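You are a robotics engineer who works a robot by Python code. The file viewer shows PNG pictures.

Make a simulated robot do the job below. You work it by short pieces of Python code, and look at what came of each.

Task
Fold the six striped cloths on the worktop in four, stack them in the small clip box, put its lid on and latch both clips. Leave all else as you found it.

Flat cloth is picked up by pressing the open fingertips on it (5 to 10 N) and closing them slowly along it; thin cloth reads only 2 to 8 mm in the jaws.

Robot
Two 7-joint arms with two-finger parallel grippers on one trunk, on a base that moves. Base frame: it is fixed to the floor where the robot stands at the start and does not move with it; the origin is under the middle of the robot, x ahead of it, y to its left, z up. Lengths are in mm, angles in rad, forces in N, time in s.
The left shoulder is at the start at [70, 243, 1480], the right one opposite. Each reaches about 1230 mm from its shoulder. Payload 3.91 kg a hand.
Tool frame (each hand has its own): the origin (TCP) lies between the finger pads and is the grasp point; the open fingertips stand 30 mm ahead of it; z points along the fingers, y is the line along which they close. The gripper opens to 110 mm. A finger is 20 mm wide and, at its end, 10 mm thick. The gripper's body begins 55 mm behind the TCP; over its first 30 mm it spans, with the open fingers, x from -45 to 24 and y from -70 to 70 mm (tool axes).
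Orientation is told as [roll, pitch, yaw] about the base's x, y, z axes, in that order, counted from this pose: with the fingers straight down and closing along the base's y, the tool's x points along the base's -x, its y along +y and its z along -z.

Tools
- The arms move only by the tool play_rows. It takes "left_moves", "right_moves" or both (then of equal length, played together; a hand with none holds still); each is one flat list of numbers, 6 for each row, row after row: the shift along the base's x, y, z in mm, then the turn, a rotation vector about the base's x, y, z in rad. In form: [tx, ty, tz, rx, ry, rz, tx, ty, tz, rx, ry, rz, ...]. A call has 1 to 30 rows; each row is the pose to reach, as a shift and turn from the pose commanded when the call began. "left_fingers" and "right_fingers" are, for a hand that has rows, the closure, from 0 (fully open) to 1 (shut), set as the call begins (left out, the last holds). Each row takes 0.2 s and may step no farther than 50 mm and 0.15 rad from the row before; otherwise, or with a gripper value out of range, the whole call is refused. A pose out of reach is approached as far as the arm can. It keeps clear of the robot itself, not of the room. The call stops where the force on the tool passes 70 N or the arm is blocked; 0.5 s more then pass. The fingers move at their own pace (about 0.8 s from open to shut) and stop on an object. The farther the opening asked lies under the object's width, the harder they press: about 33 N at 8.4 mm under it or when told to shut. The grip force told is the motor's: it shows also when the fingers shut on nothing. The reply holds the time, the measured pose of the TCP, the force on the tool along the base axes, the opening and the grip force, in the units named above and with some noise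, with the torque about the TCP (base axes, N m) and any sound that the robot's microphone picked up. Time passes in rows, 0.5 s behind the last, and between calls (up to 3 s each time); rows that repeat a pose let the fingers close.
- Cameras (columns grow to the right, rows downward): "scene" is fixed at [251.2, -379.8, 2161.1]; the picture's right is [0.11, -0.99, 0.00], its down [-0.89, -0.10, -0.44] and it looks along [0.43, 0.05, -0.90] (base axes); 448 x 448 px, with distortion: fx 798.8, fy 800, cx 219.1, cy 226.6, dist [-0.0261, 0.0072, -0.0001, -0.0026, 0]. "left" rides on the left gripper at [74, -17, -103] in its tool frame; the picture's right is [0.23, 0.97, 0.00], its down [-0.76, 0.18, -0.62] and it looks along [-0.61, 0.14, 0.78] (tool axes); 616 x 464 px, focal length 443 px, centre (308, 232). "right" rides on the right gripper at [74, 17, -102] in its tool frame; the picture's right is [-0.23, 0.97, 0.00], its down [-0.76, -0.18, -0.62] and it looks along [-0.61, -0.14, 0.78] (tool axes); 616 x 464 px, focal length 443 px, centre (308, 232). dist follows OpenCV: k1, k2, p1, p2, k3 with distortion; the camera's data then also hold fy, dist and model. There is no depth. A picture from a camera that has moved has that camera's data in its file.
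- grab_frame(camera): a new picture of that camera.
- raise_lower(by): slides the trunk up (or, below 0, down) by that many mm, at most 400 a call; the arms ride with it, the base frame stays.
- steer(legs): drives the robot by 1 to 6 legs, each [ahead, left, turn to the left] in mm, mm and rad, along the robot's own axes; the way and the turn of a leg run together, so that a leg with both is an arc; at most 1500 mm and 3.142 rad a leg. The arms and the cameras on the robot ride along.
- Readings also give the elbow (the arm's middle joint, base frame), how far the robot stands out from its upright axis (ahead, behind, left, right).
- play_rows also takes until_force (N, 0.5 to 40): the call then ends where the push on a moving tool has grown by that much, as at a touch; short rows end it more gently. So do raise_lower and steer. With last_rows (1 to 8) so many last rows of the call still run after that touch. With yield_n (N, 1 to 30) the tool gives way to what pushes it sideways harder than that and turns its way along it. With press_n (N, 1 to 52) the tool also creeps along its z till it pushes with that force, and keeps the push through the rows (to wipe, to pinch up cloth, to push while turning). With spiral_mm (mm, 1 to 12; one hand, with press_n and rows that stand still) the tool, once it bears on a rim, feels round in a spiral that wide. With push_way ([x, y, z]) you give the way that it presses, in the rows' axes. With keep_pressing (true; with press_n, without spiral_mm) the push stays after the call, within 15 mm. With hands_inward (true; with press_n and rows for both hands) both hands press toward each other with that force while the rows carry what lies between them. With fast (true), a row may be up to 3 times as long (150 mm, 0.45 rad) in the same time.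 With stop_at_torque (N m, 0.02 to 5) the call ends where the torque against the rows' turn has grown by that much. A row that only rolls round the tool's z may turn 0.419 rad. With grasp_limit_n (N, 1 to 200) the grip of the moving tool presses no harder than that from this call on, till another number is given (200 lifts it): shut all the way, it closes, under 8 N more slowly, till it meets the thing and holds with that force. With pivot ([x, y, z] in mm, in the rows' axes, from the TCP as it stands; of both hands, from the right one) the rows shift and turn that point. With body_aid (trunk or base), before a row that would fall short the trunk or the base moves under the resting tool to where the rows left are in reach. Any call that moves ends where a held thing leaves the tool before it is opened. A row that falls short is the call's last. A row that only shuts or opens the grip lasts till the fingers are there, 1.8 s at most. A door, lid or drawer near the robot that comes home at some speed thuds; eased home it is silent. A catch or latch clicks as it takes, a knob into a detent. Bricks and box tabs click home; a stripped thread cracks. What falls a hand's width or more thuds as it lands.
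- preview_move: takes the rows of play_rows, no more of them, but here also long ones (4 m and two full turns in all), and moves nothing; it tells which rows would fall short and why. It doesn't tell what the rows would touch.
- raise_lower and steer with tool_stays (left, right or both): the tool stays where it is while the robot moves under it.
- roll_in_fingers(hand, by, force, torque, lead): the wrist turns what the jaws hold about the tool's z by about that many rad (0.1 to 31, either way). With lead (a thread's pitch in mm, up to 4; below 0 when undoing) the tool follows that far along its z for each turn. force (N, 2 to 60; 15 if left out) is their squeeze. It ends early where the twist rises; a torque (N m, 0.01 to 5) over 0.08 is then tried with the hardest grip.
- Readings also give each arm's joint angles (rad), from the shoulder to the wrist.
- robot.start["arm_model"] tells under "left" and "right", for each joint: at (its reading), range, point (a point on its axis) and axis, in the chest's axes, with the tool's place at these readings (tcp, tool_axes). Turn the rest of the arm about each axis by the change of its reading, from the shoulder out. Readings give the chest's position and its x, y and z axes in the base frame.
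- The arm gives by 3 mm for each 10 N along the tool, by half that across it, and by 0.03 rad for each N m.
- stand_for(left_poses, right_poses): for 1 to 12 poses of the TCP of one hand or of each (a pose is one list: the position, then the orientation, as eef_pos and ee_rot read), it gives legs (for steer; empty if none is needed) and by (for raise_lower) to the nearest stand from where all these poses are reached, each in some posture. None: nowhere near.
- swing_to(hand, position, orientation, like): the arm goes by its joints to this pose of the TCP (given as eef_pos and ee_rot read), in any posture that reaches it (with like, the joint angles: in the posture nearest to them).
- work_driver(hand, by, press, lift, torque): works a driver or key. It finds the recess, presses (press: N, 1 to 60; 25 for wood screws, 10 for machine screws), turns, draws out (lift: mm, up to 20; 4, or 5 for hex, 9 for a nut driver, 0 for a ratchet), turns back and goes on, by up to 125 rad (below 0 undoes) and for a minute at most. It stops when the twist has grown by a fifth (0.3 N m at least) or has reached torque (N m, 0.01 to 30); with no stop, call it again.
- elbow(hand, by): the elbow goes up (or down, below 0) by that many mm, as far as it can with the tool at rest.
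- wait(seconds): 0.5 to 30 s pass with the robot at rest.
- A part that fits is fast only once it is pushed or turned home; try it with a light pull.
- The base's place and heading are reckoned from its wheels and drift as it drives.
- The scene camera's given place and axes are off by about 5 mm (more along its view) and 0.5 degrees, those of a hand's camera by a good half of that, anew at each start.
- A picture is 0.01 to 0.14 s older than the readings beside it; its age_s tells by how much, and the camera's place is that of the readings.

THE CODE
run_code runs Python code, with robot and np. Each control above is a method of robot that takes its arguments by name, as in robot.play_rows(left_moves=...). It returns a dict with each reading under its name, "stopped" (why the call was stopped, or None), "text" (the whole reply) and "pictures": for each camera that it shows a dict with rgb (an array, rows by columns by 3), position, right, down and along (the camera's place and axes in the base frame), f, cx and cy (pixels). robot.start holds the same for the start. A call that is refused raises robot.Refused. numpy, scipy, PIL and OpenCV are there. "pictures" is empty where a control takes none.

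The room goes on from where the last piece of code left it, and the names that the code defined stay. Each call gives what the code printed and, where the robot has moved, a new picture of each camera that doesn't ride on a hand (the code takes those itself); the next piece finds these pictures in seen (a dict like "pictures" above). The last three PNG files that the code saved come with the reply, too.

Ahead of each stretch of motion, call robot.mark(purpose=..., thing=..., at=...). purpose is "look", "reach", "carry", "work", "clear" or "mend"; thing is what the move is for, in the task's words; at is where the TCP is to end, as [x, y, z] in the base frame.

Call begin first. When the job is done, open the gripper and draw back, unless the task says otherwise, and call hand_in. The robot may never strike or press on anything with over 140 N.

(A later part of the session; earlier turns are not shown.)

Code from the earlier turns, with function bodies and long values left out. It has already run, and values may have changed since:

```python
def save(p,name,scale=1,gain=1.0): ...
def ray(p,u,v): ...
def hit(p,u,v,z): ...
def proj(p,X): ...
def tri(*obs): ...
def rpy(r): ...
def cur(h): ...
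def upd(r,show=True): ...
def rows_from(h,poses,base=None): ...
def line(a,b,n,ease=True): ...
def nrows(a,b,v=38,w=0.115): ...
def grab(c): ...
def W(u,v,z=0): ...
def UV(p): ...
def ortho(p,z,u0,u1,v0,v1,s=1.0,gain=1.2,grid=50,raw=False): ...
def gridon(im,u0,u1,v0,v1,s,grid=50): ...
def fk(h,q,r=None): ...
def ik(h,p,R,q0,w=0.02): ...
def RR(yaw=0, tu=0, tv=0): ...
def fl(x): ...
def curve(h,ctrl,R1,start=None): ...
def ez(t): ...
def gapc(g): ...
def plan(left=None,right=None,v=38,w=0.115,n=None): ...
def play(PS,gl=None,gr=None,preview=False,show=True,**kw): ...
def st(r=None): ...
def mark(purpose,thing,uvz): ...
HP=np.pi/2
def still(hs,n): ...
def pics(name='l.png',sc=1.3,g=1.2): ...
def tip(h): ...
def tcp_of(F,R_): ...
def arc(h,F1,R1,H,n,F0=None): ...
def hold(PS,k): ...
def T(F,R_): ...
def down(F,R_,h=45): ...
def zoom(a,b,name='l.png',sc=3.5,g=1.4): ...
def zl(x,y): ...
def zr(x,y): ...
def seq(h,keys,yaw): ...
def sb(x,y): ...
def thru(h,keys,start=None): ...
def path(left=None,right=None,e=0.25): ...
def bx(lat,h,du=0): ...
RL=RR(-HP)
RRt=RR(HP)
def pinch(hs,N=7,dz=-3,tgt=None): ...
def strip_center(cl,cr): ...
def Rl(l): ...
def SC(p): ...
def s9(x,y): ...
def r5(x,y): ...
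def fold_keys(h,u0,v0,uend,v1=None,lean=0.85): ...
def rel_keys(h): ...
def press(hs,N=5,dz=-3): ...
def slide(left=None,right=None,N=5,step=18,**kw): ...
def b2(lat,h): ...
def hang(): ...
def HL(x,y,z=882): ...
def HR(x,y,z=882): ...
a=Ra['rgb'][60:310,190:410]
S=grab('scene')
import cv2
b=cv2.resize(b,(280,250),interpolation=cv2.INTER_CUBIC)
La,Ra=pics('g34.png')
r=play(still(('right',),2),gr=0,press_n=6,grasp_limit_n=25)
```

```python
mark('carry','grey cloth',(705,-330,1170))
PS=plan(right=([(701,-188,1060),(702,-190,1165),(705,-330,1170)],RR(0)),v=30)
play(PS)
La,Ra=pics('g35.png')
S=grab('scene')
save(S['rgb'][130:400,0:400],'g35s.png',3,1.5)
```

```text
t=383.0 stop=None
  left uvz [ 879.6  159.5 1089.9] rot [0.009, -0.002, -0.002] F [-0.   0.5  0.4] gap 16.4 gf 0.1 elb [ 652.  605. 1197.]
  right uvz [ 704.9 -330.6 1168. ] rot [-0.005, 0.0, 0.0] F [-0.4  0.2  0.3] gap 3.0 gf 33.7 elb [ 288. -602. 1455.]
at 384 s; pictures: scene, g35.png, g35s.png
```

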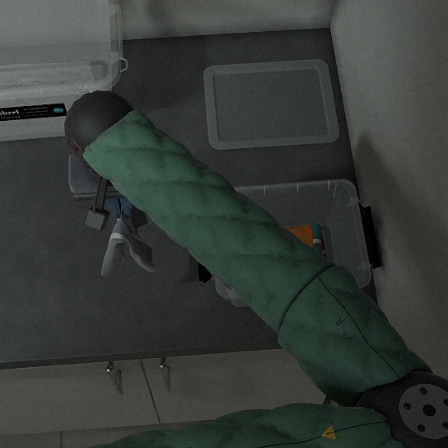

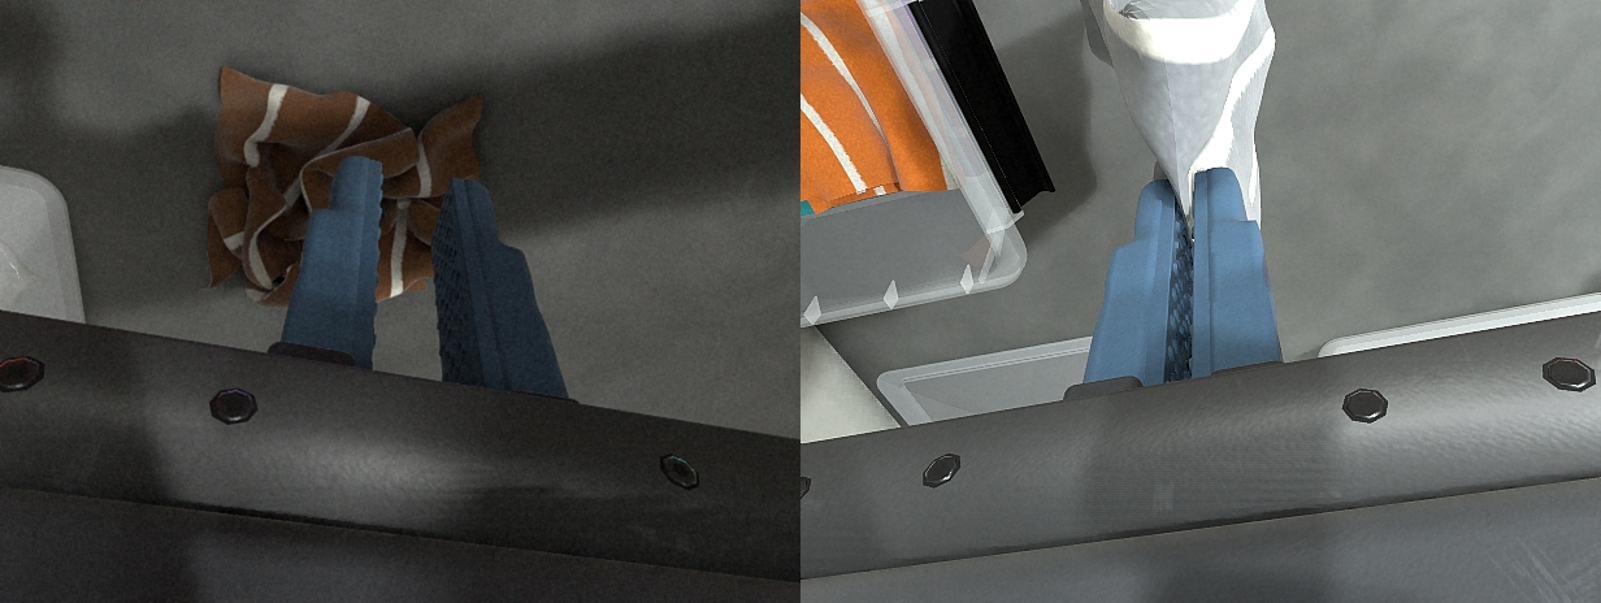

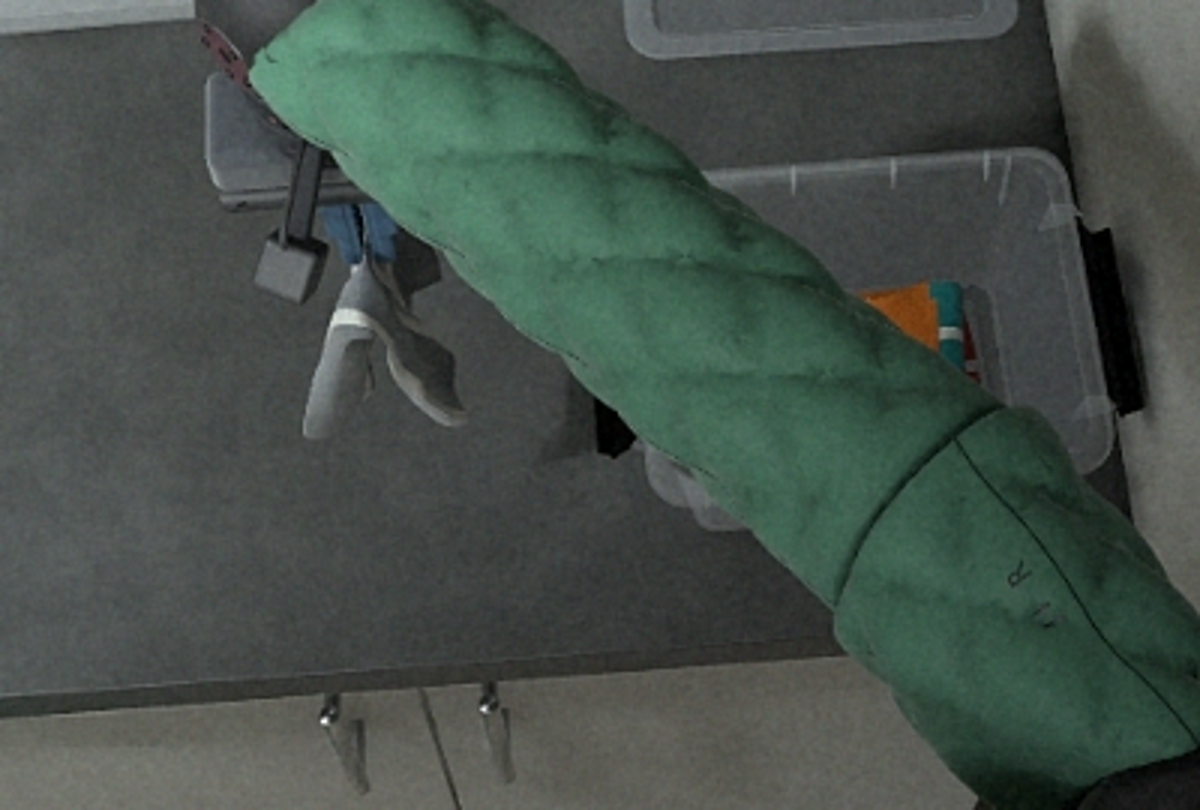

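```python
Sc=SC(S)
def onu(p,x,y,u):
    a=UV(hit(p,x,y,900));b=UV(hit(p,x,y,1100));t=(u-a[0])/(b[0]-a[0]);return np.round(a+t*(b-a),0)
for nm,x,y in[('tips',362,262),('Lleg',313,438),('Rleg',462,422),('apex',352,318),('Lfar',372,392),('Rfar',440,280)]:
    print(nm,[onu(Sc,x/3,130+y/3,u) for u in ((705,) if nm=='tips' else (640,655,670) if 'far' not in nm else (735,755))])
save(ortho(SC(seen['scene']),915,600,820,-720,-440,3,1.4,grid=20),'g36.png')
```

```text
tips [array([ 705., -324., 1116.])]
Lleg [array([ 640., -292., 1055.]), array([ 655., -287., 1019.]), array([ 670., -283.,  984.])]
Rleg [array([ 640., -367., 1062.]), array([ 655., -365., 1027.]), array([ 670., -363.,  992.])]
apex [array([ 640., -327., 1189.]), array([ 655., -323., 1158.]), array([ 670., -320., 1127.])]
Lfar [array([ 735., -306.,  892.]), array([ 755., -302.,  847.])]
Rfar [array([ 735., -356., 1031.]), array([ 755., -354.,  990.])]
at 384 s; pictures: g36.png
```

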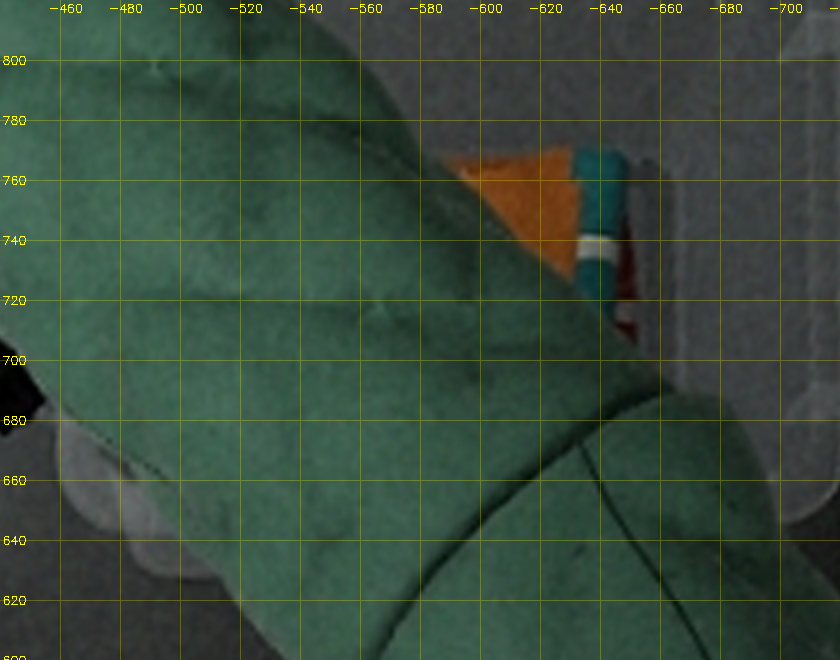

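```python
K=[(bx(128,262,-2),Rl(0),36),(bx(87,235,-2),Rl(0),26),(bx(89,165,-2),Rl(0),24),(bx(87,138,-2),Rl(0),16),(bx(58,130,-2),Rl(-.02),16),(bx(25,114,-2),Rl(-.05),16),(bx(-5,90,-2),Rl(-.09),16),(bx(-36,58,-2),Rl(-.12),15)]
mark('carry','grey cloth',T(K[-1][0],K[-1][1]))
PS=path(right=K);print(len(PS['right']))
play(PS)
La,Ra=pics('g37.png')
S=grab('scene')
save(S['rgb'][150:330,170:400],'g37s.png',4.5,1.5)
```

```text
20
t=388.2 stop=None
  left uvz [ 879.4  159.5 1089.3] rot [0.009, -0.002, -0.002] F [0.2 0.6 0.6] gap 16.4 gf 0.2 elb [ 653.  606. 1195.]
  right uvz [ 708.9 -617.5  969.8] rot [0.117, -0.004, -0.005] F [0.1 0.5 0.3] gap 3.0 gf 33.3 elb [ 280. -602. 1440.]
at 388 s; pictures: scene, g37.png, g37s.png
```

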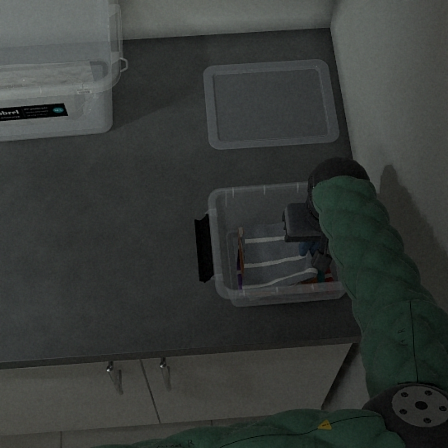

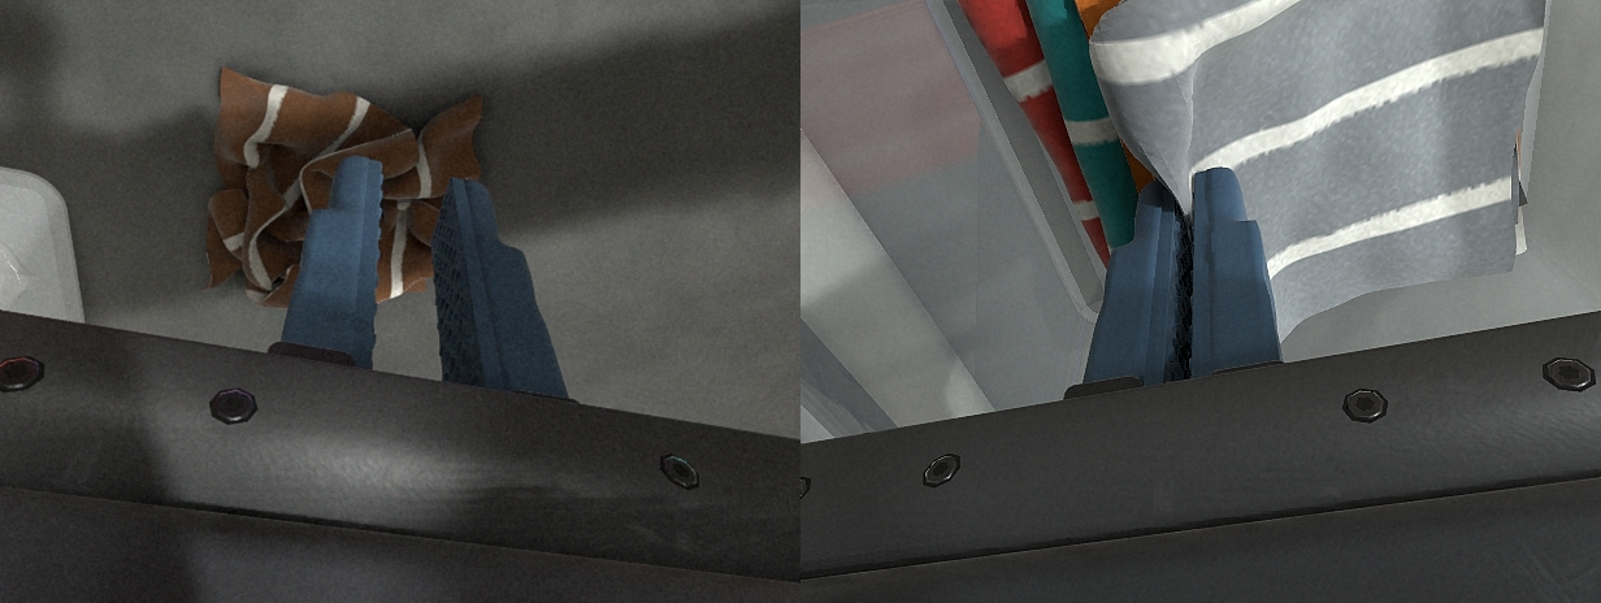

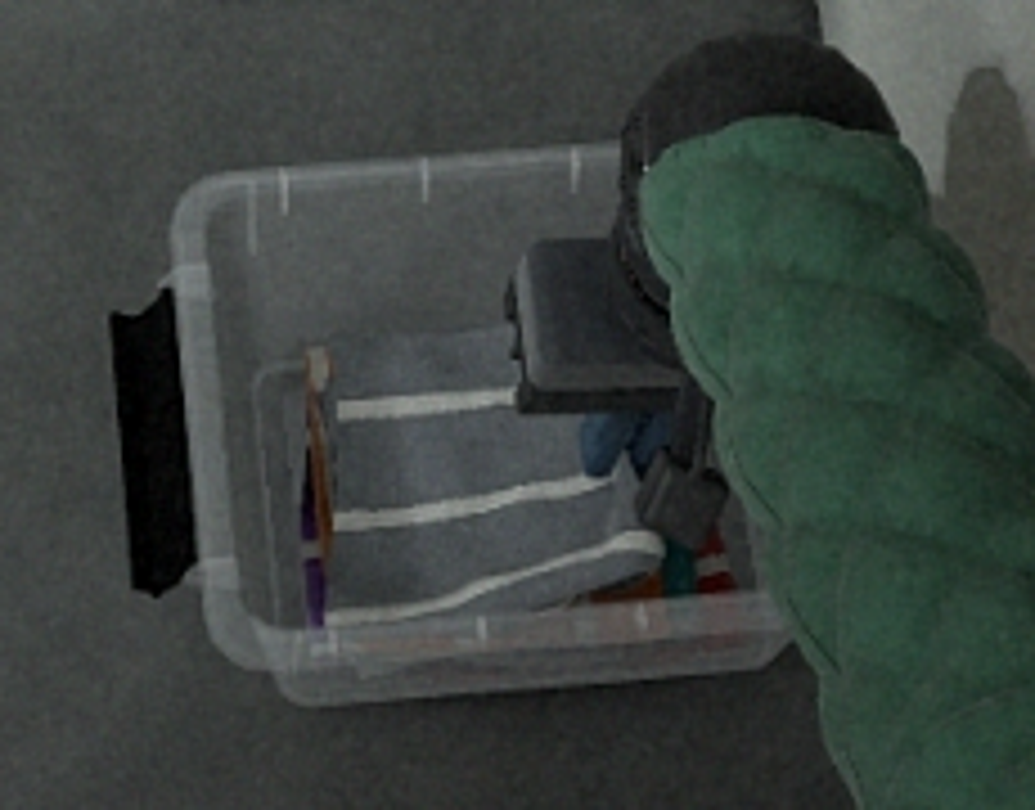

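```python
Lb1=La
save(La['rgb'][30:250,140:400],'b0.png',5,2.0)
save(ortho(La,888,860,1100,30,270,4,2.0,grid=20),'b0o.png')
```

```text
at 388 s; pictures: b0.png, b0o.png
```

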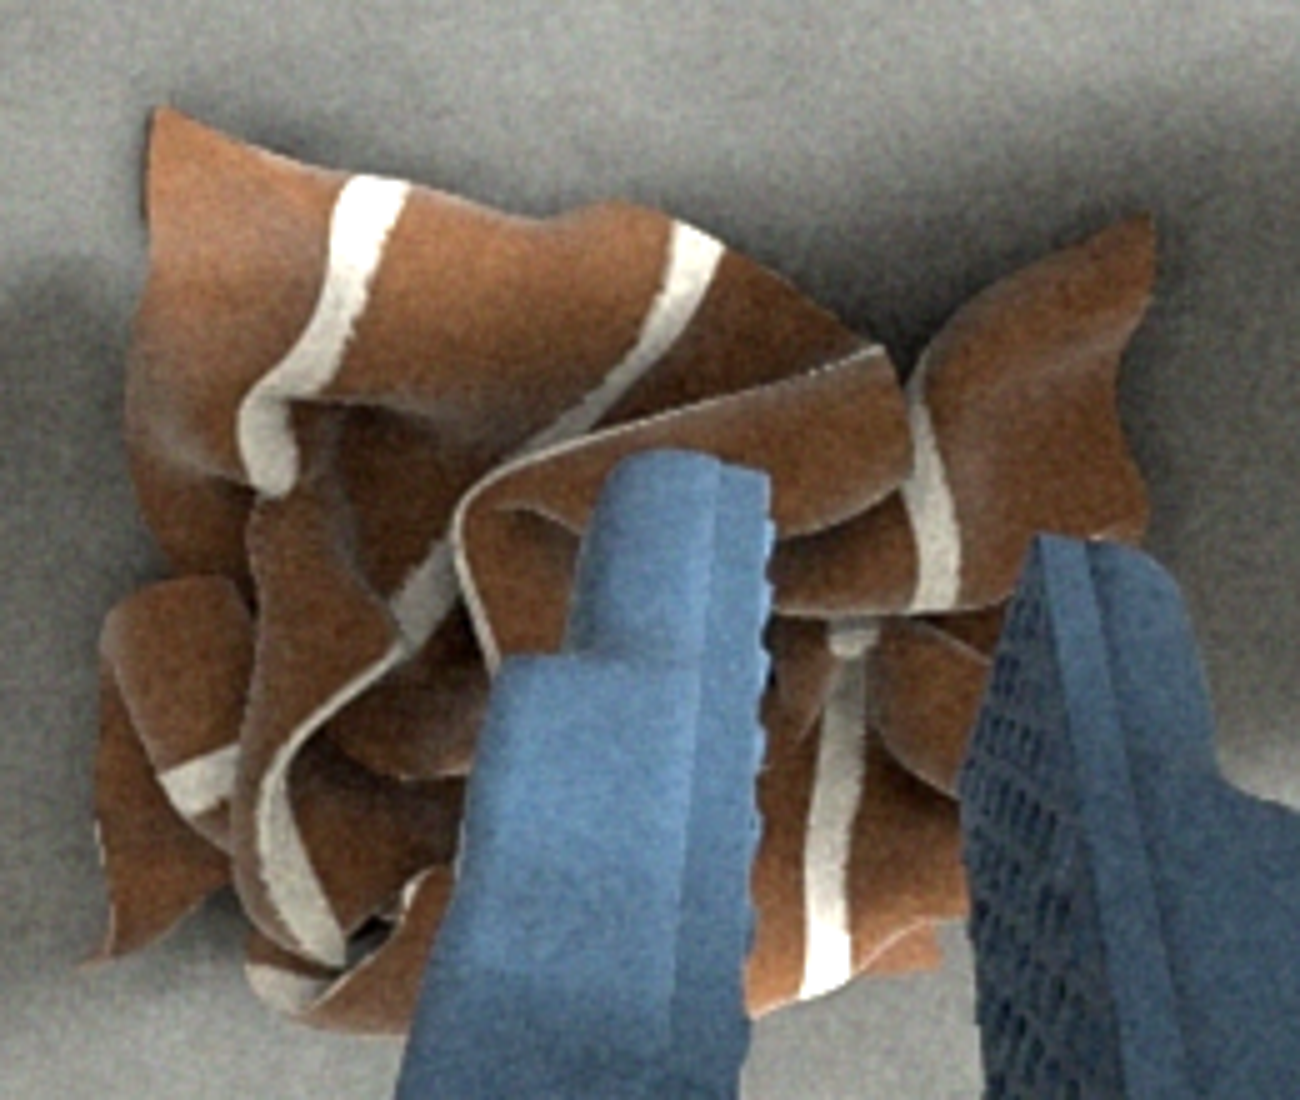

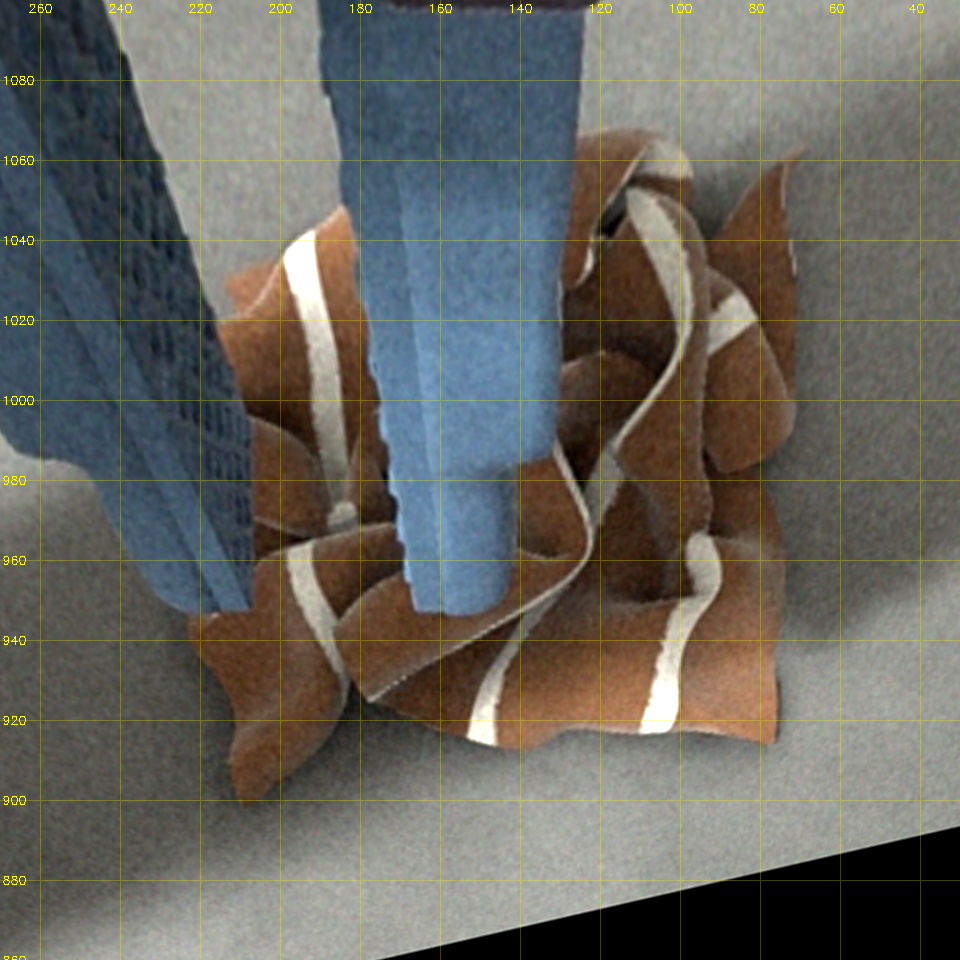

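```python
RLo=RR(-HP,tv=.12);RRo=RR(HP,tv=-.08)
mark('clear','grey cloth',(709,-612,1040))
t0=tip('right')
KR=[((t0[0],t0[1]+1,t0[2]+35),Rl(-.08),16),((711,-606,1020),Rl(0),28),((722,-560,1062),RR(.15),36),((775,-280,1062),RR(.75),46),((860,0,1015),RR(1.35,tv=-.05),44),((915,82,945),RRo,26)]
PS=path(right=KR);n=len(PS['right'])
PL=plan(left=([(885,195,1060),T((905,207,935),RLo)],RLo),n=16)['left']
PS['left']=[cur('left')]*(n-16)+PL
PS=hold(PS,2);print(len(PS['left']),len(PS['right']))
play(PS,preview=True)
```

```text
29 29
every row is in reach
at 388 s; pictures: scene
```

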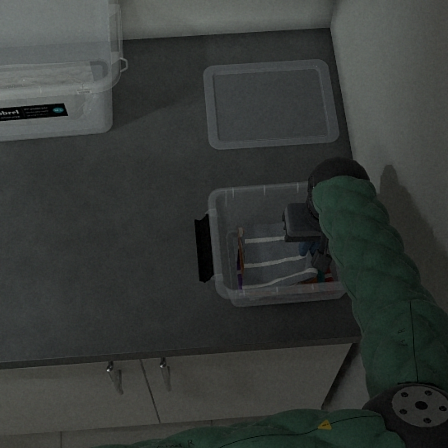

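```python
PS=hold(path(right=[((t0[0],t0[1]+1,t0[2]+35),Rl(-.08),16),((708,-606,1020),Rl(0),28),((700,-570,1062),RR(.1),30)]),2)
play(PS,gr=60)
La,Ra=pics('g38.png')
S=grab('scene')
save(S['rgb'][150:330,170:400],'g38s.png',4.5,1.5)
```

```text
t=391.1 stop=None
  left uvz [ 879.8  160.  1089.9] rot [0.0, 0.0, -0.002] F [0.1 0.5 0.8] gap 16.4 gf 0.0 elb [ 651.  605. 1195.]
  right uvz [ 699.4 -570.4 1092.8] rot [0.0, 0.0, 0.096] F [-0.3 -0.4  0.3] gap 60.4 gf 0.1 elb [ 232. -606. 1489.]
at 391 s; pictures: scene, g38.png, g38s.png
```

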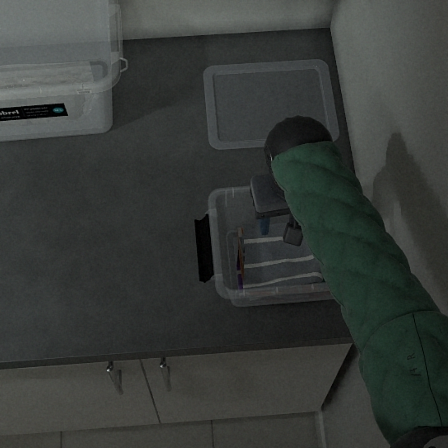

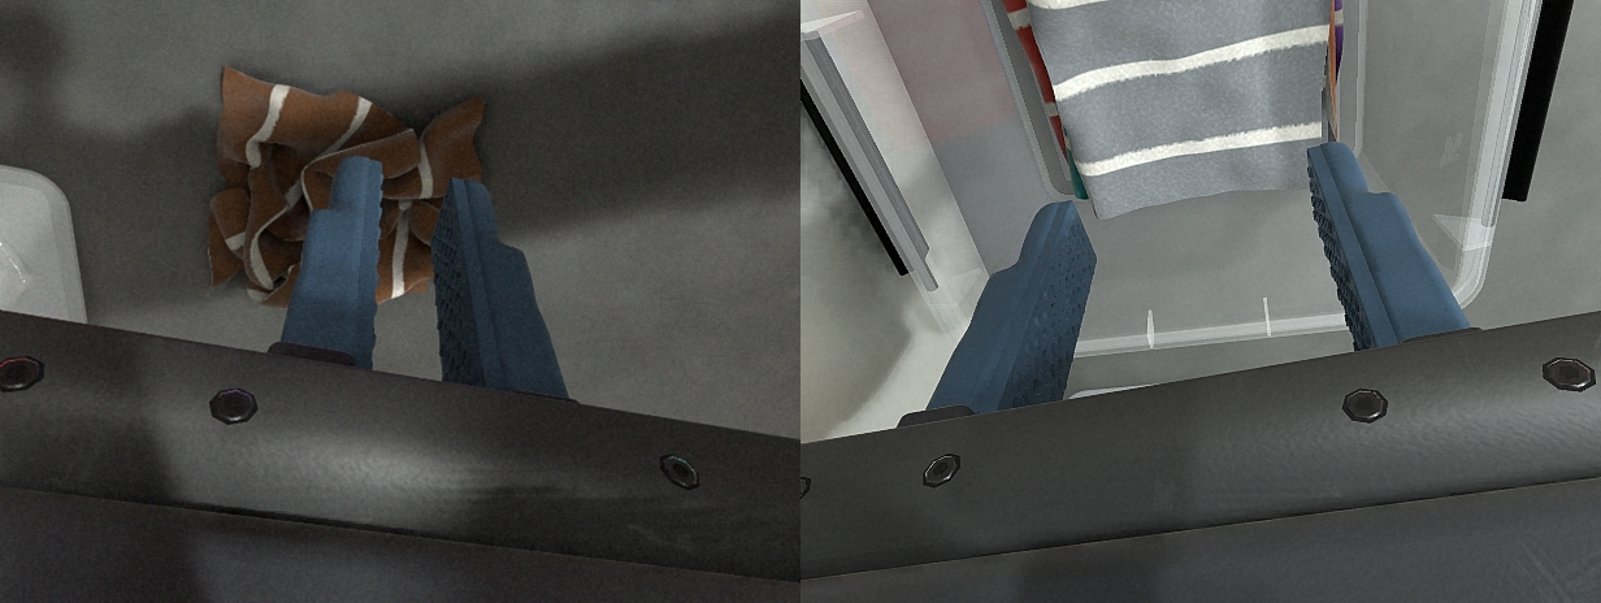

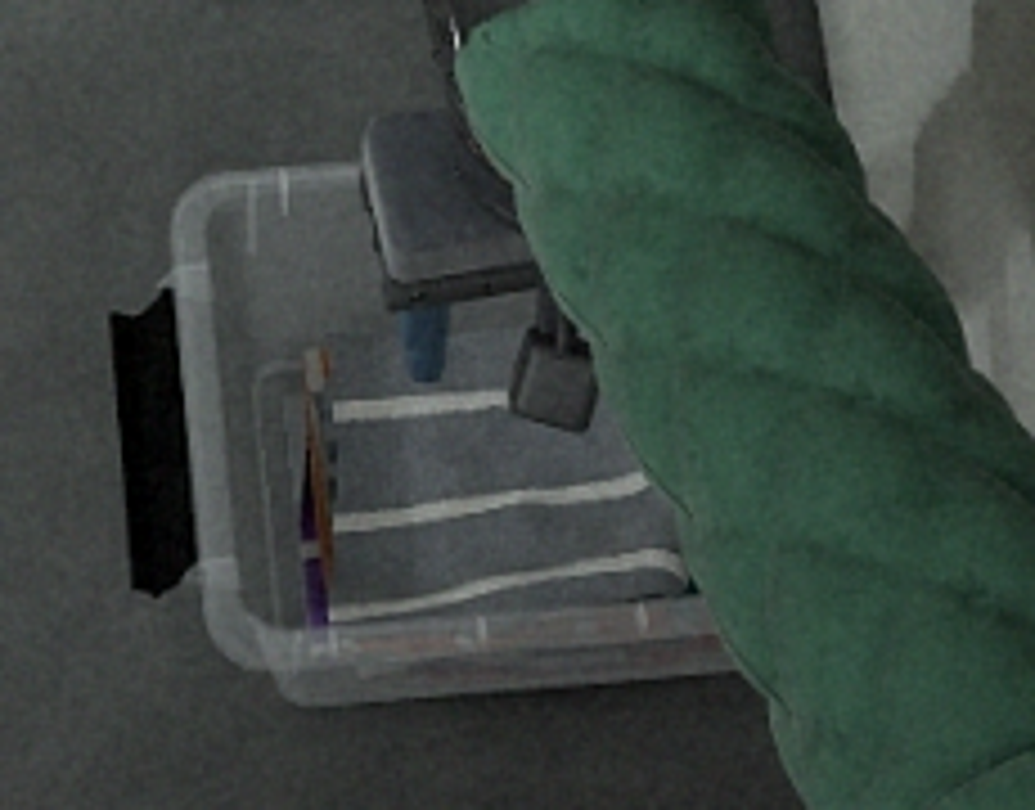

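```python
Rclip0=Ra
mark('reach','brown cloth',T((918,82,935),RRo))
KR=[((765,-300,1066),RR(.75),46),((860,0,1015),RR(1.35,tv=-.05),44),((918,82,935),RRo,26)]
PS=path(right=KR);n=len(PS['right'])
PL=plan(left=([(885,195,1060),T((907,207,930),RLo)],RLo),n=17)['left']
PS['left']=[cur('left')]*(n-17)+PL
print(n)
play(PS,gl=0,gr=0)
La,Ra=pics('b1.png',g=1.5)
S=grab('scene')
save(S['rgb'][150:330,170:400],'b1s.png',4.5,1.5)
```

```text
21
t=396.5 stop=None
  left uvz [907.4 210.2 959.4] rot [0.0, -0.122, -1.574] F [0.1 0.2 0.7] gap 0.0 gf 7.4 elb [ 638.  659. 1218.]
  right uvz [918.9  79.3 964.6] rot [0.002, -0.077, 1.574] F [0.  0.1 0.4] gap 0.0 gf 14.6 elb [ 622. -340. 1234.]
at 397 s; pictures: scene, b1.png, b1s.png
```

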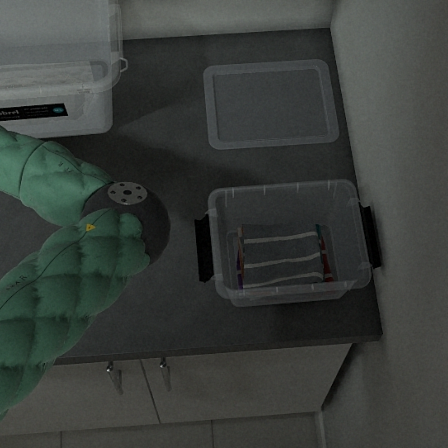

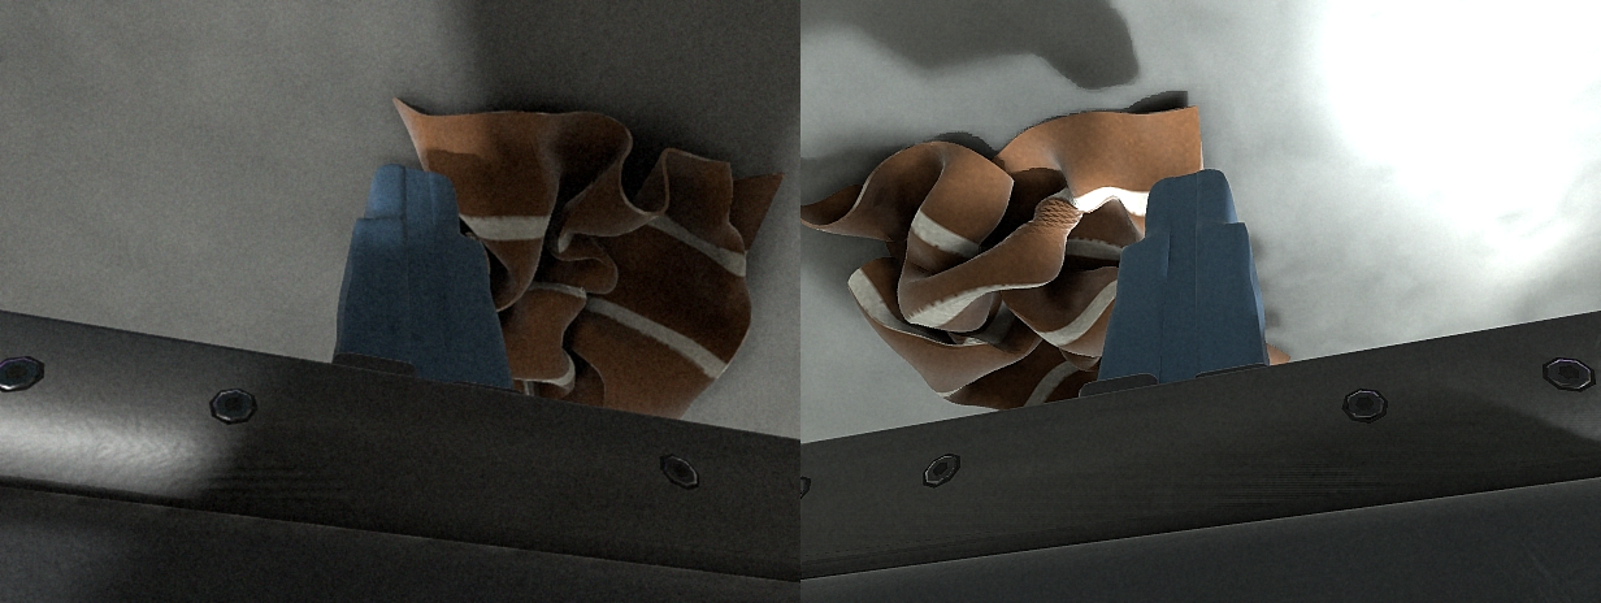

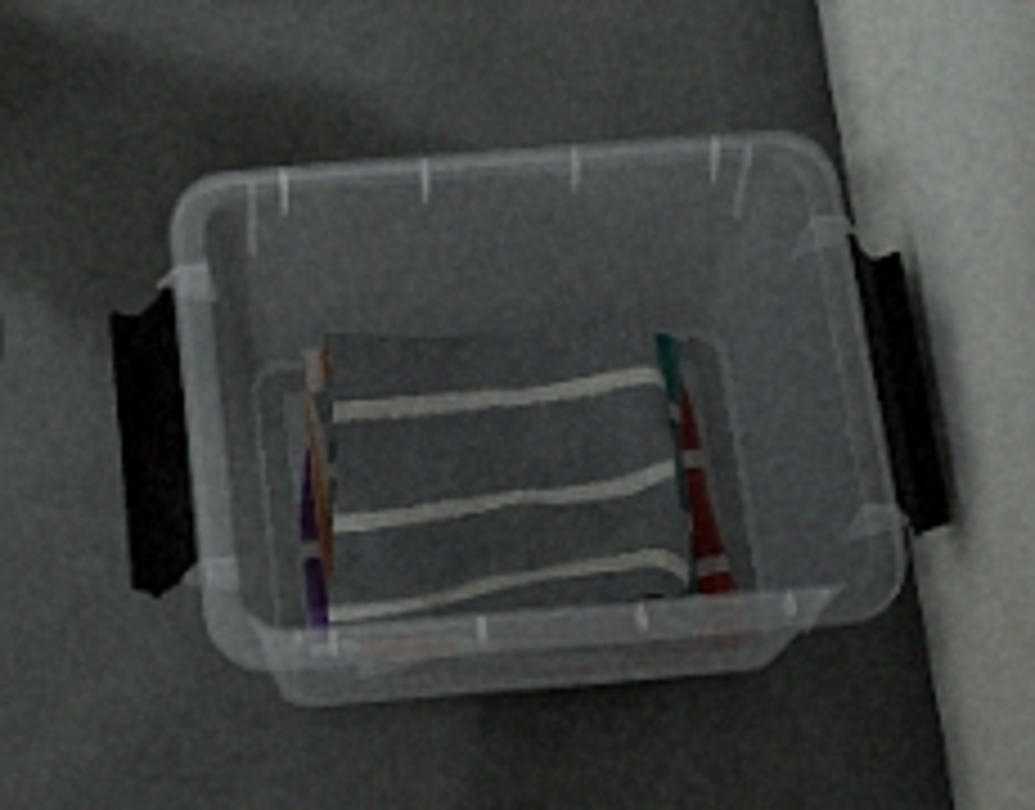

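```python
o=tri((Lb1,369.6,72.6),(La,394/1.3,97/1.3));print(o)
o2=tri((Lb1,172,51.2),(Ra,(1198-801)/1.3,106/1.3));print(o2)
for x in(o,o2):
    p=x[0] if isinstance(x,tuple) else x
    print(UV(p))
print(HL(394,97),HL(422,114),HL(500,112),HL(415,150))
print(HR(1198,106),HR(1100,111),HR(1201,168))
Lb2,Rb2=La,Ra
```

```text
(array([848.6, 374.4, 875.3]), [0.6, 0.6])
(array([886.9, 244.2, 884. ]), [1.0, 1.0])
[903.  211.9 875.3]
[916.7  76.9 884. ]
[903.1 214.9 882. ] [912.9 211.5 882. ] [936.4 217.9 882. ] [913.8 198.6 882. ]
[917.7  78.3 882. ] [949.2  72.5 882. ] [921.9 100.5 882. ]
at 397 s; pictures: none, as the robot has not moved
```

```python
PS=path(left=[((912,205,888),RL,14)],right=[((925,86,888),RRt,14)])
t=play(PS,preview=True)
if 'every row' in t:
    play(PS)
    r=press(('left','right'),5)
    La,Ra=pics('b2.png',g=1.5)
```

```text
every row is in reach
t=397.8 stop=None
  left uvz [911.7 204.9 918. ] rot [0.002, 0.002, -1.567] F [0.2 0.3 0.7] gap 0.0 gf 7.8 elb [ 649.  628. 1209.]
  right uvz [925.1  86.2 918.5] rot [0.003, -0.0, 1.574] F [0.  0.  0.7] gap 0.0 gf 14.1 elb [ 632. -314. 1222.]
t=398.9 stop=None
  left uvz [911.5 204.9 911.4] rot [0.003, 0.002, -1.567] F [-0.5  0.8  5.1] gap 0.0 gf 7.5 elb [ 647.  627. 1206.]
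  right uvz [924.8  85.9 912.8] rot [0.002, 0.0, 1.574] F [0.6 0.1 3.2] gap 0.0 gf 14.5 elb [ 631. -312. 1220.]
at 399 s; pictures: scene, b2.png
```

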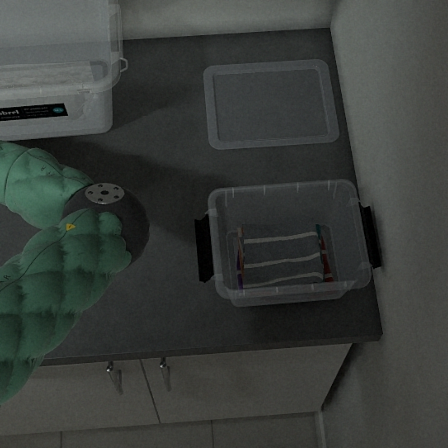

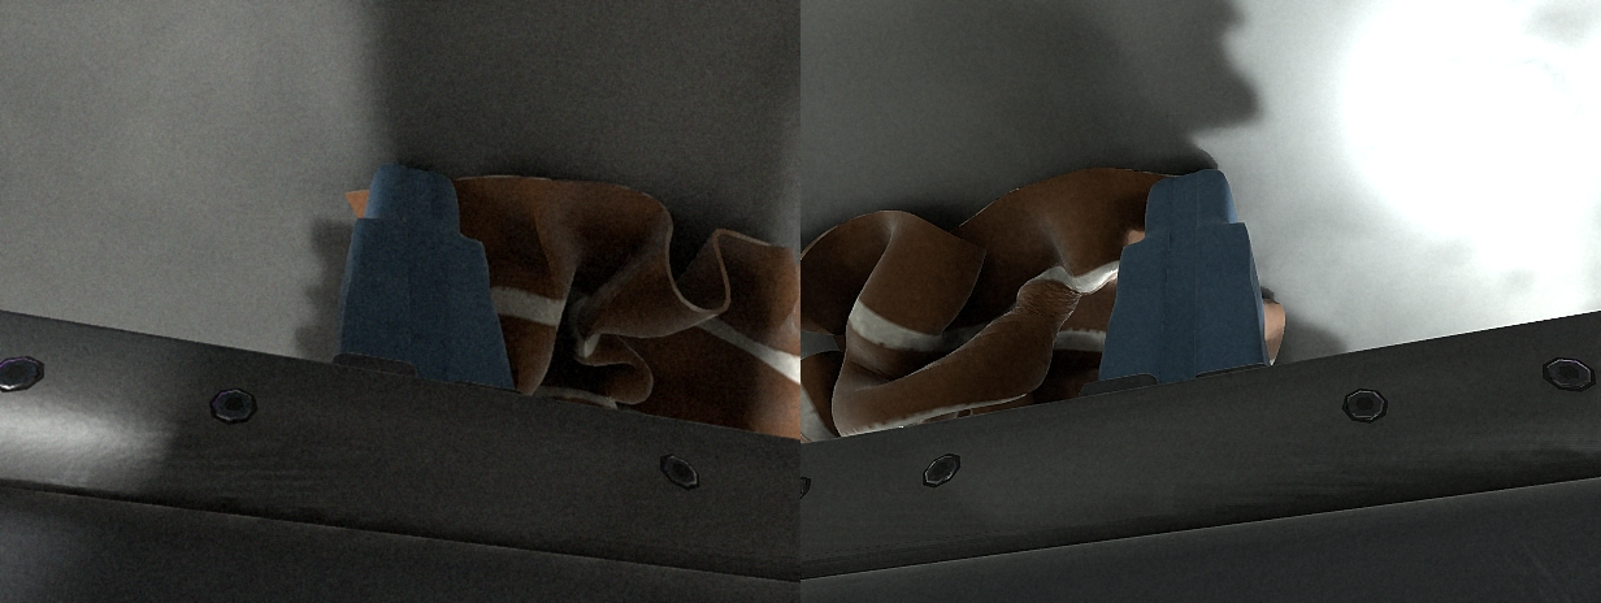

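```python
mark('work','brown cloth',T((662,178,881),RL))
z1=tip('left')[2];z2=tip('right')[2]-0.8
PS=path(left=[((u,v,z1),RL,20) for u,v in[(868,243),(780,221),(664,178)]],right=[((u,v,z2),RRt,20) for u,v in[(874,32),(778,-9),(660,-52)]])
PS=hold(PS,1);print(len(PS['left']))
r=play(PS,press_n=5)
La,Ra=pics('b3.png',g=1.5)
```

```text
17
t=402.8 stop=None
  left uvz [663.5 177.  911.5] rot [0.005, 0.002, -1.569] F [0.7 0.2 4.6] gap 0.0 gf 7.5 elb [ 576.  671. 1150.]
  right uvz [660.7 -52.4 912.5] rot [-0.005, -0.004, 1.566] F [1.2 0.3 6. ] gap 0.0 gf 14.3 elb [ 460. -492. 1245.]
at 403 s; pictures: scene, b3.png
```

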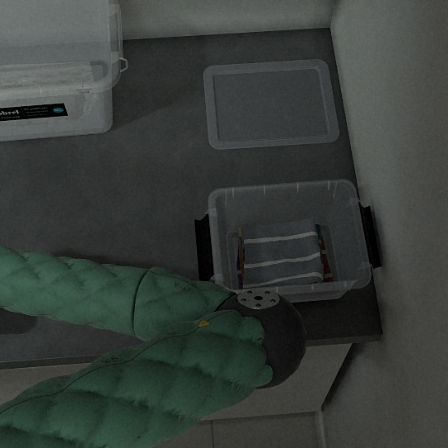

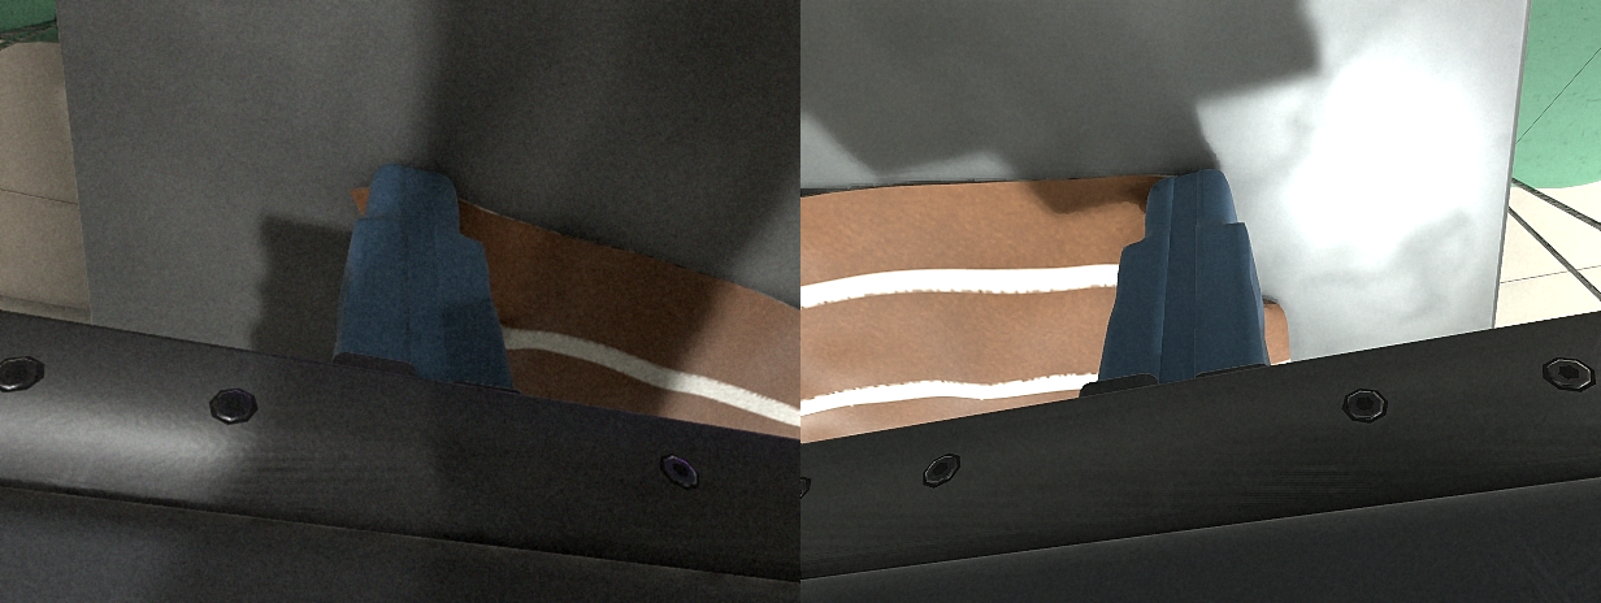

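```python
mark('reach','brown cloth',T((775,165,975),RL))
l=tip('left');rr=tip('right')
PS=path(left=[((l[0]+3,l[1],912),RL,16),((705,172,960),RL,30),((775,165,975),RL,26)],
        right=[((rr[0]+3,rr[1],912),RRt,16),((703,-46,960),RRt,30),((775,-38,975),RRt,26)])
play(PS)
La,Ra=pics('b4.png',g=1.4)
```

```text
t=405.3 stop=None
  left uvz [ 776.   166.5 1003. ] rot [-0.007, 0.003, -1.578] F [-0.   0.3  0.4] gap 0.0 gf 7.9 elb [ 630.  650. 1198.]
  right uvz [ 774.7  -37.  1001.9] rot [0.002, 0.005, 1.576] F [0.1 0.1 0.3] gap 0.0 gf 14.3 elb [ 523. -466. 1270.]
at 405 s; pictures: scene, b4.png
```

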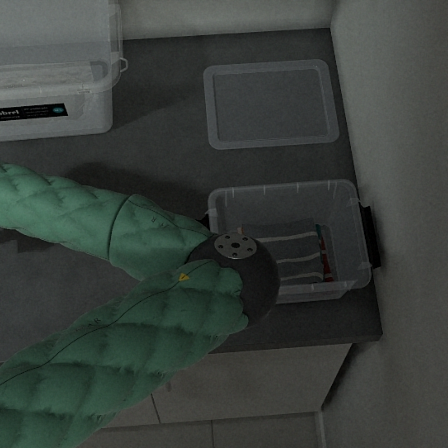

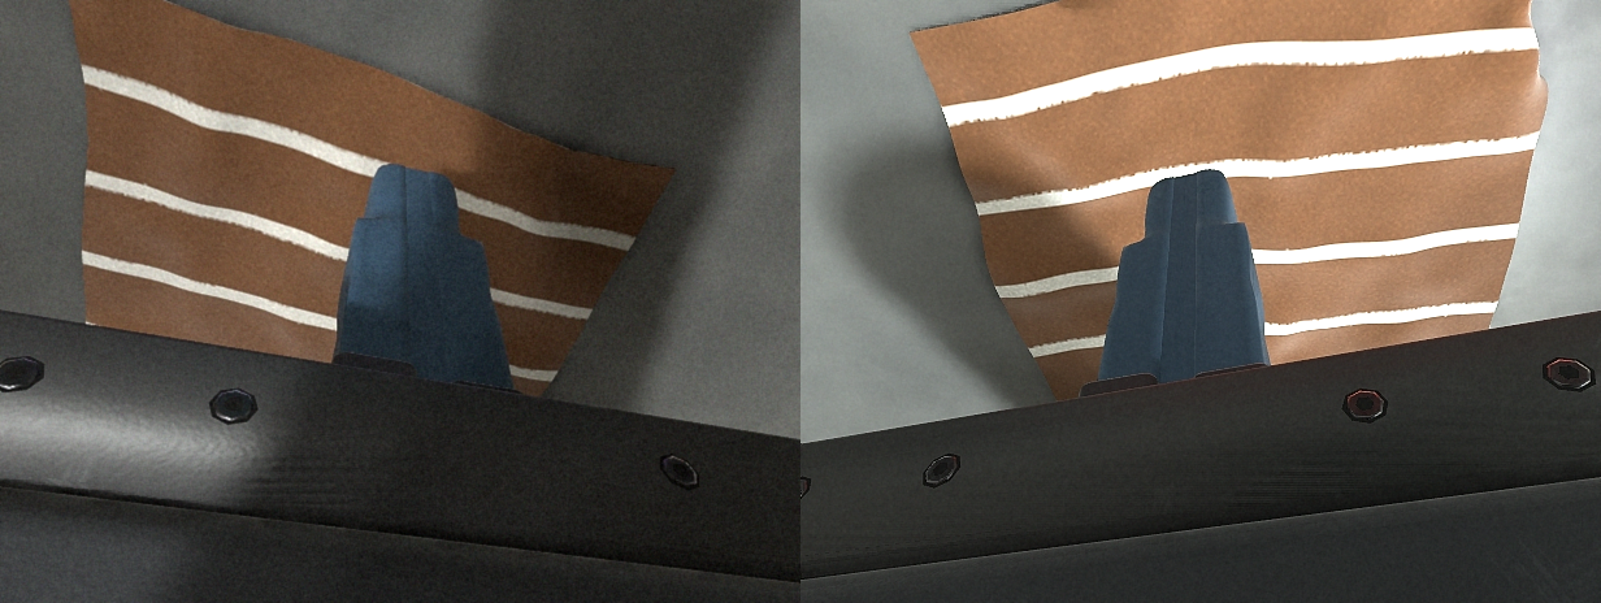

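```python
print('L: FL',HL(675,170),'far',HL(632,244),HL(593,315),'near',HL(71,0),HL(82,72),HL(85,177),'edge',HL(215,0),HL(350,60),HL(480,110))
print('R: FR',HR(910,33),'far',HR(946,116),HR(979,208),'near',HR(1531,0),HR(1536,38),HR(1536,138),'edge',HR(1050,2))
A=np.array(ortho(La,882,620,930,-90,220,2.4,1.3,grid=20));B=np.array(ortho(Ra,882,620,930,-90,220,2.4,1.1,grid=20))
save(np.hstack([A,B]),'b4o.png')
```

```text
L: FL [894.4 162.7 882. ] far [893.8 125.2 882. ] [894.2  82.2 882. ] near [655.9 174.  882. ] [656.9 149.1 882. ] [653.3 104.1 882. ] edge [705.3 185.2 882. ] [754.8 175.9 882. ] [807.5 168.7 882. ]
R: FR [872.1 -81.1 882. ] far [874.4 -50.3 882. ] [880.4  -9.7 882. ] near [654.3 -42.2 882. ] [651.  -28.7 882. ] [646.1  11.3 882. ] edge [818.9 -79.3 882. ]
at 405 s; pictures: b4o.png
```

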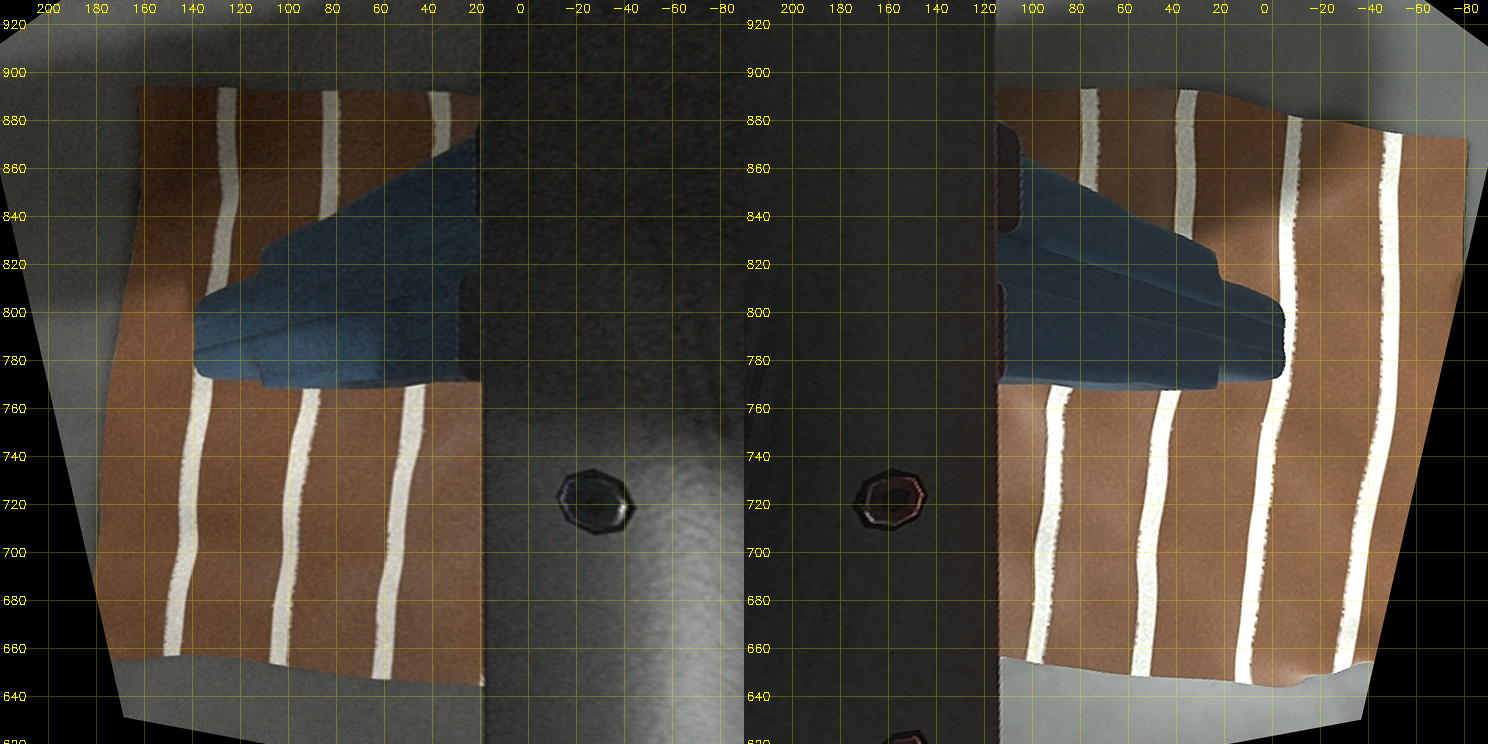

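```python
a=Ra['rgb'][0:200,60:600].astype(float)
g=a[...,2]*0.5+a[...,1]*0.5
g=np.clip((cv2.GaussianBlur(g,(0,0),1.0)-55)*3.2,0,255)
save(np.vstack([a,np.dstack([g]*3)]).astype(np.uint8),'b5.png',2.9,1.0)
```

```text
at 405 s; pictures: b5.png
```

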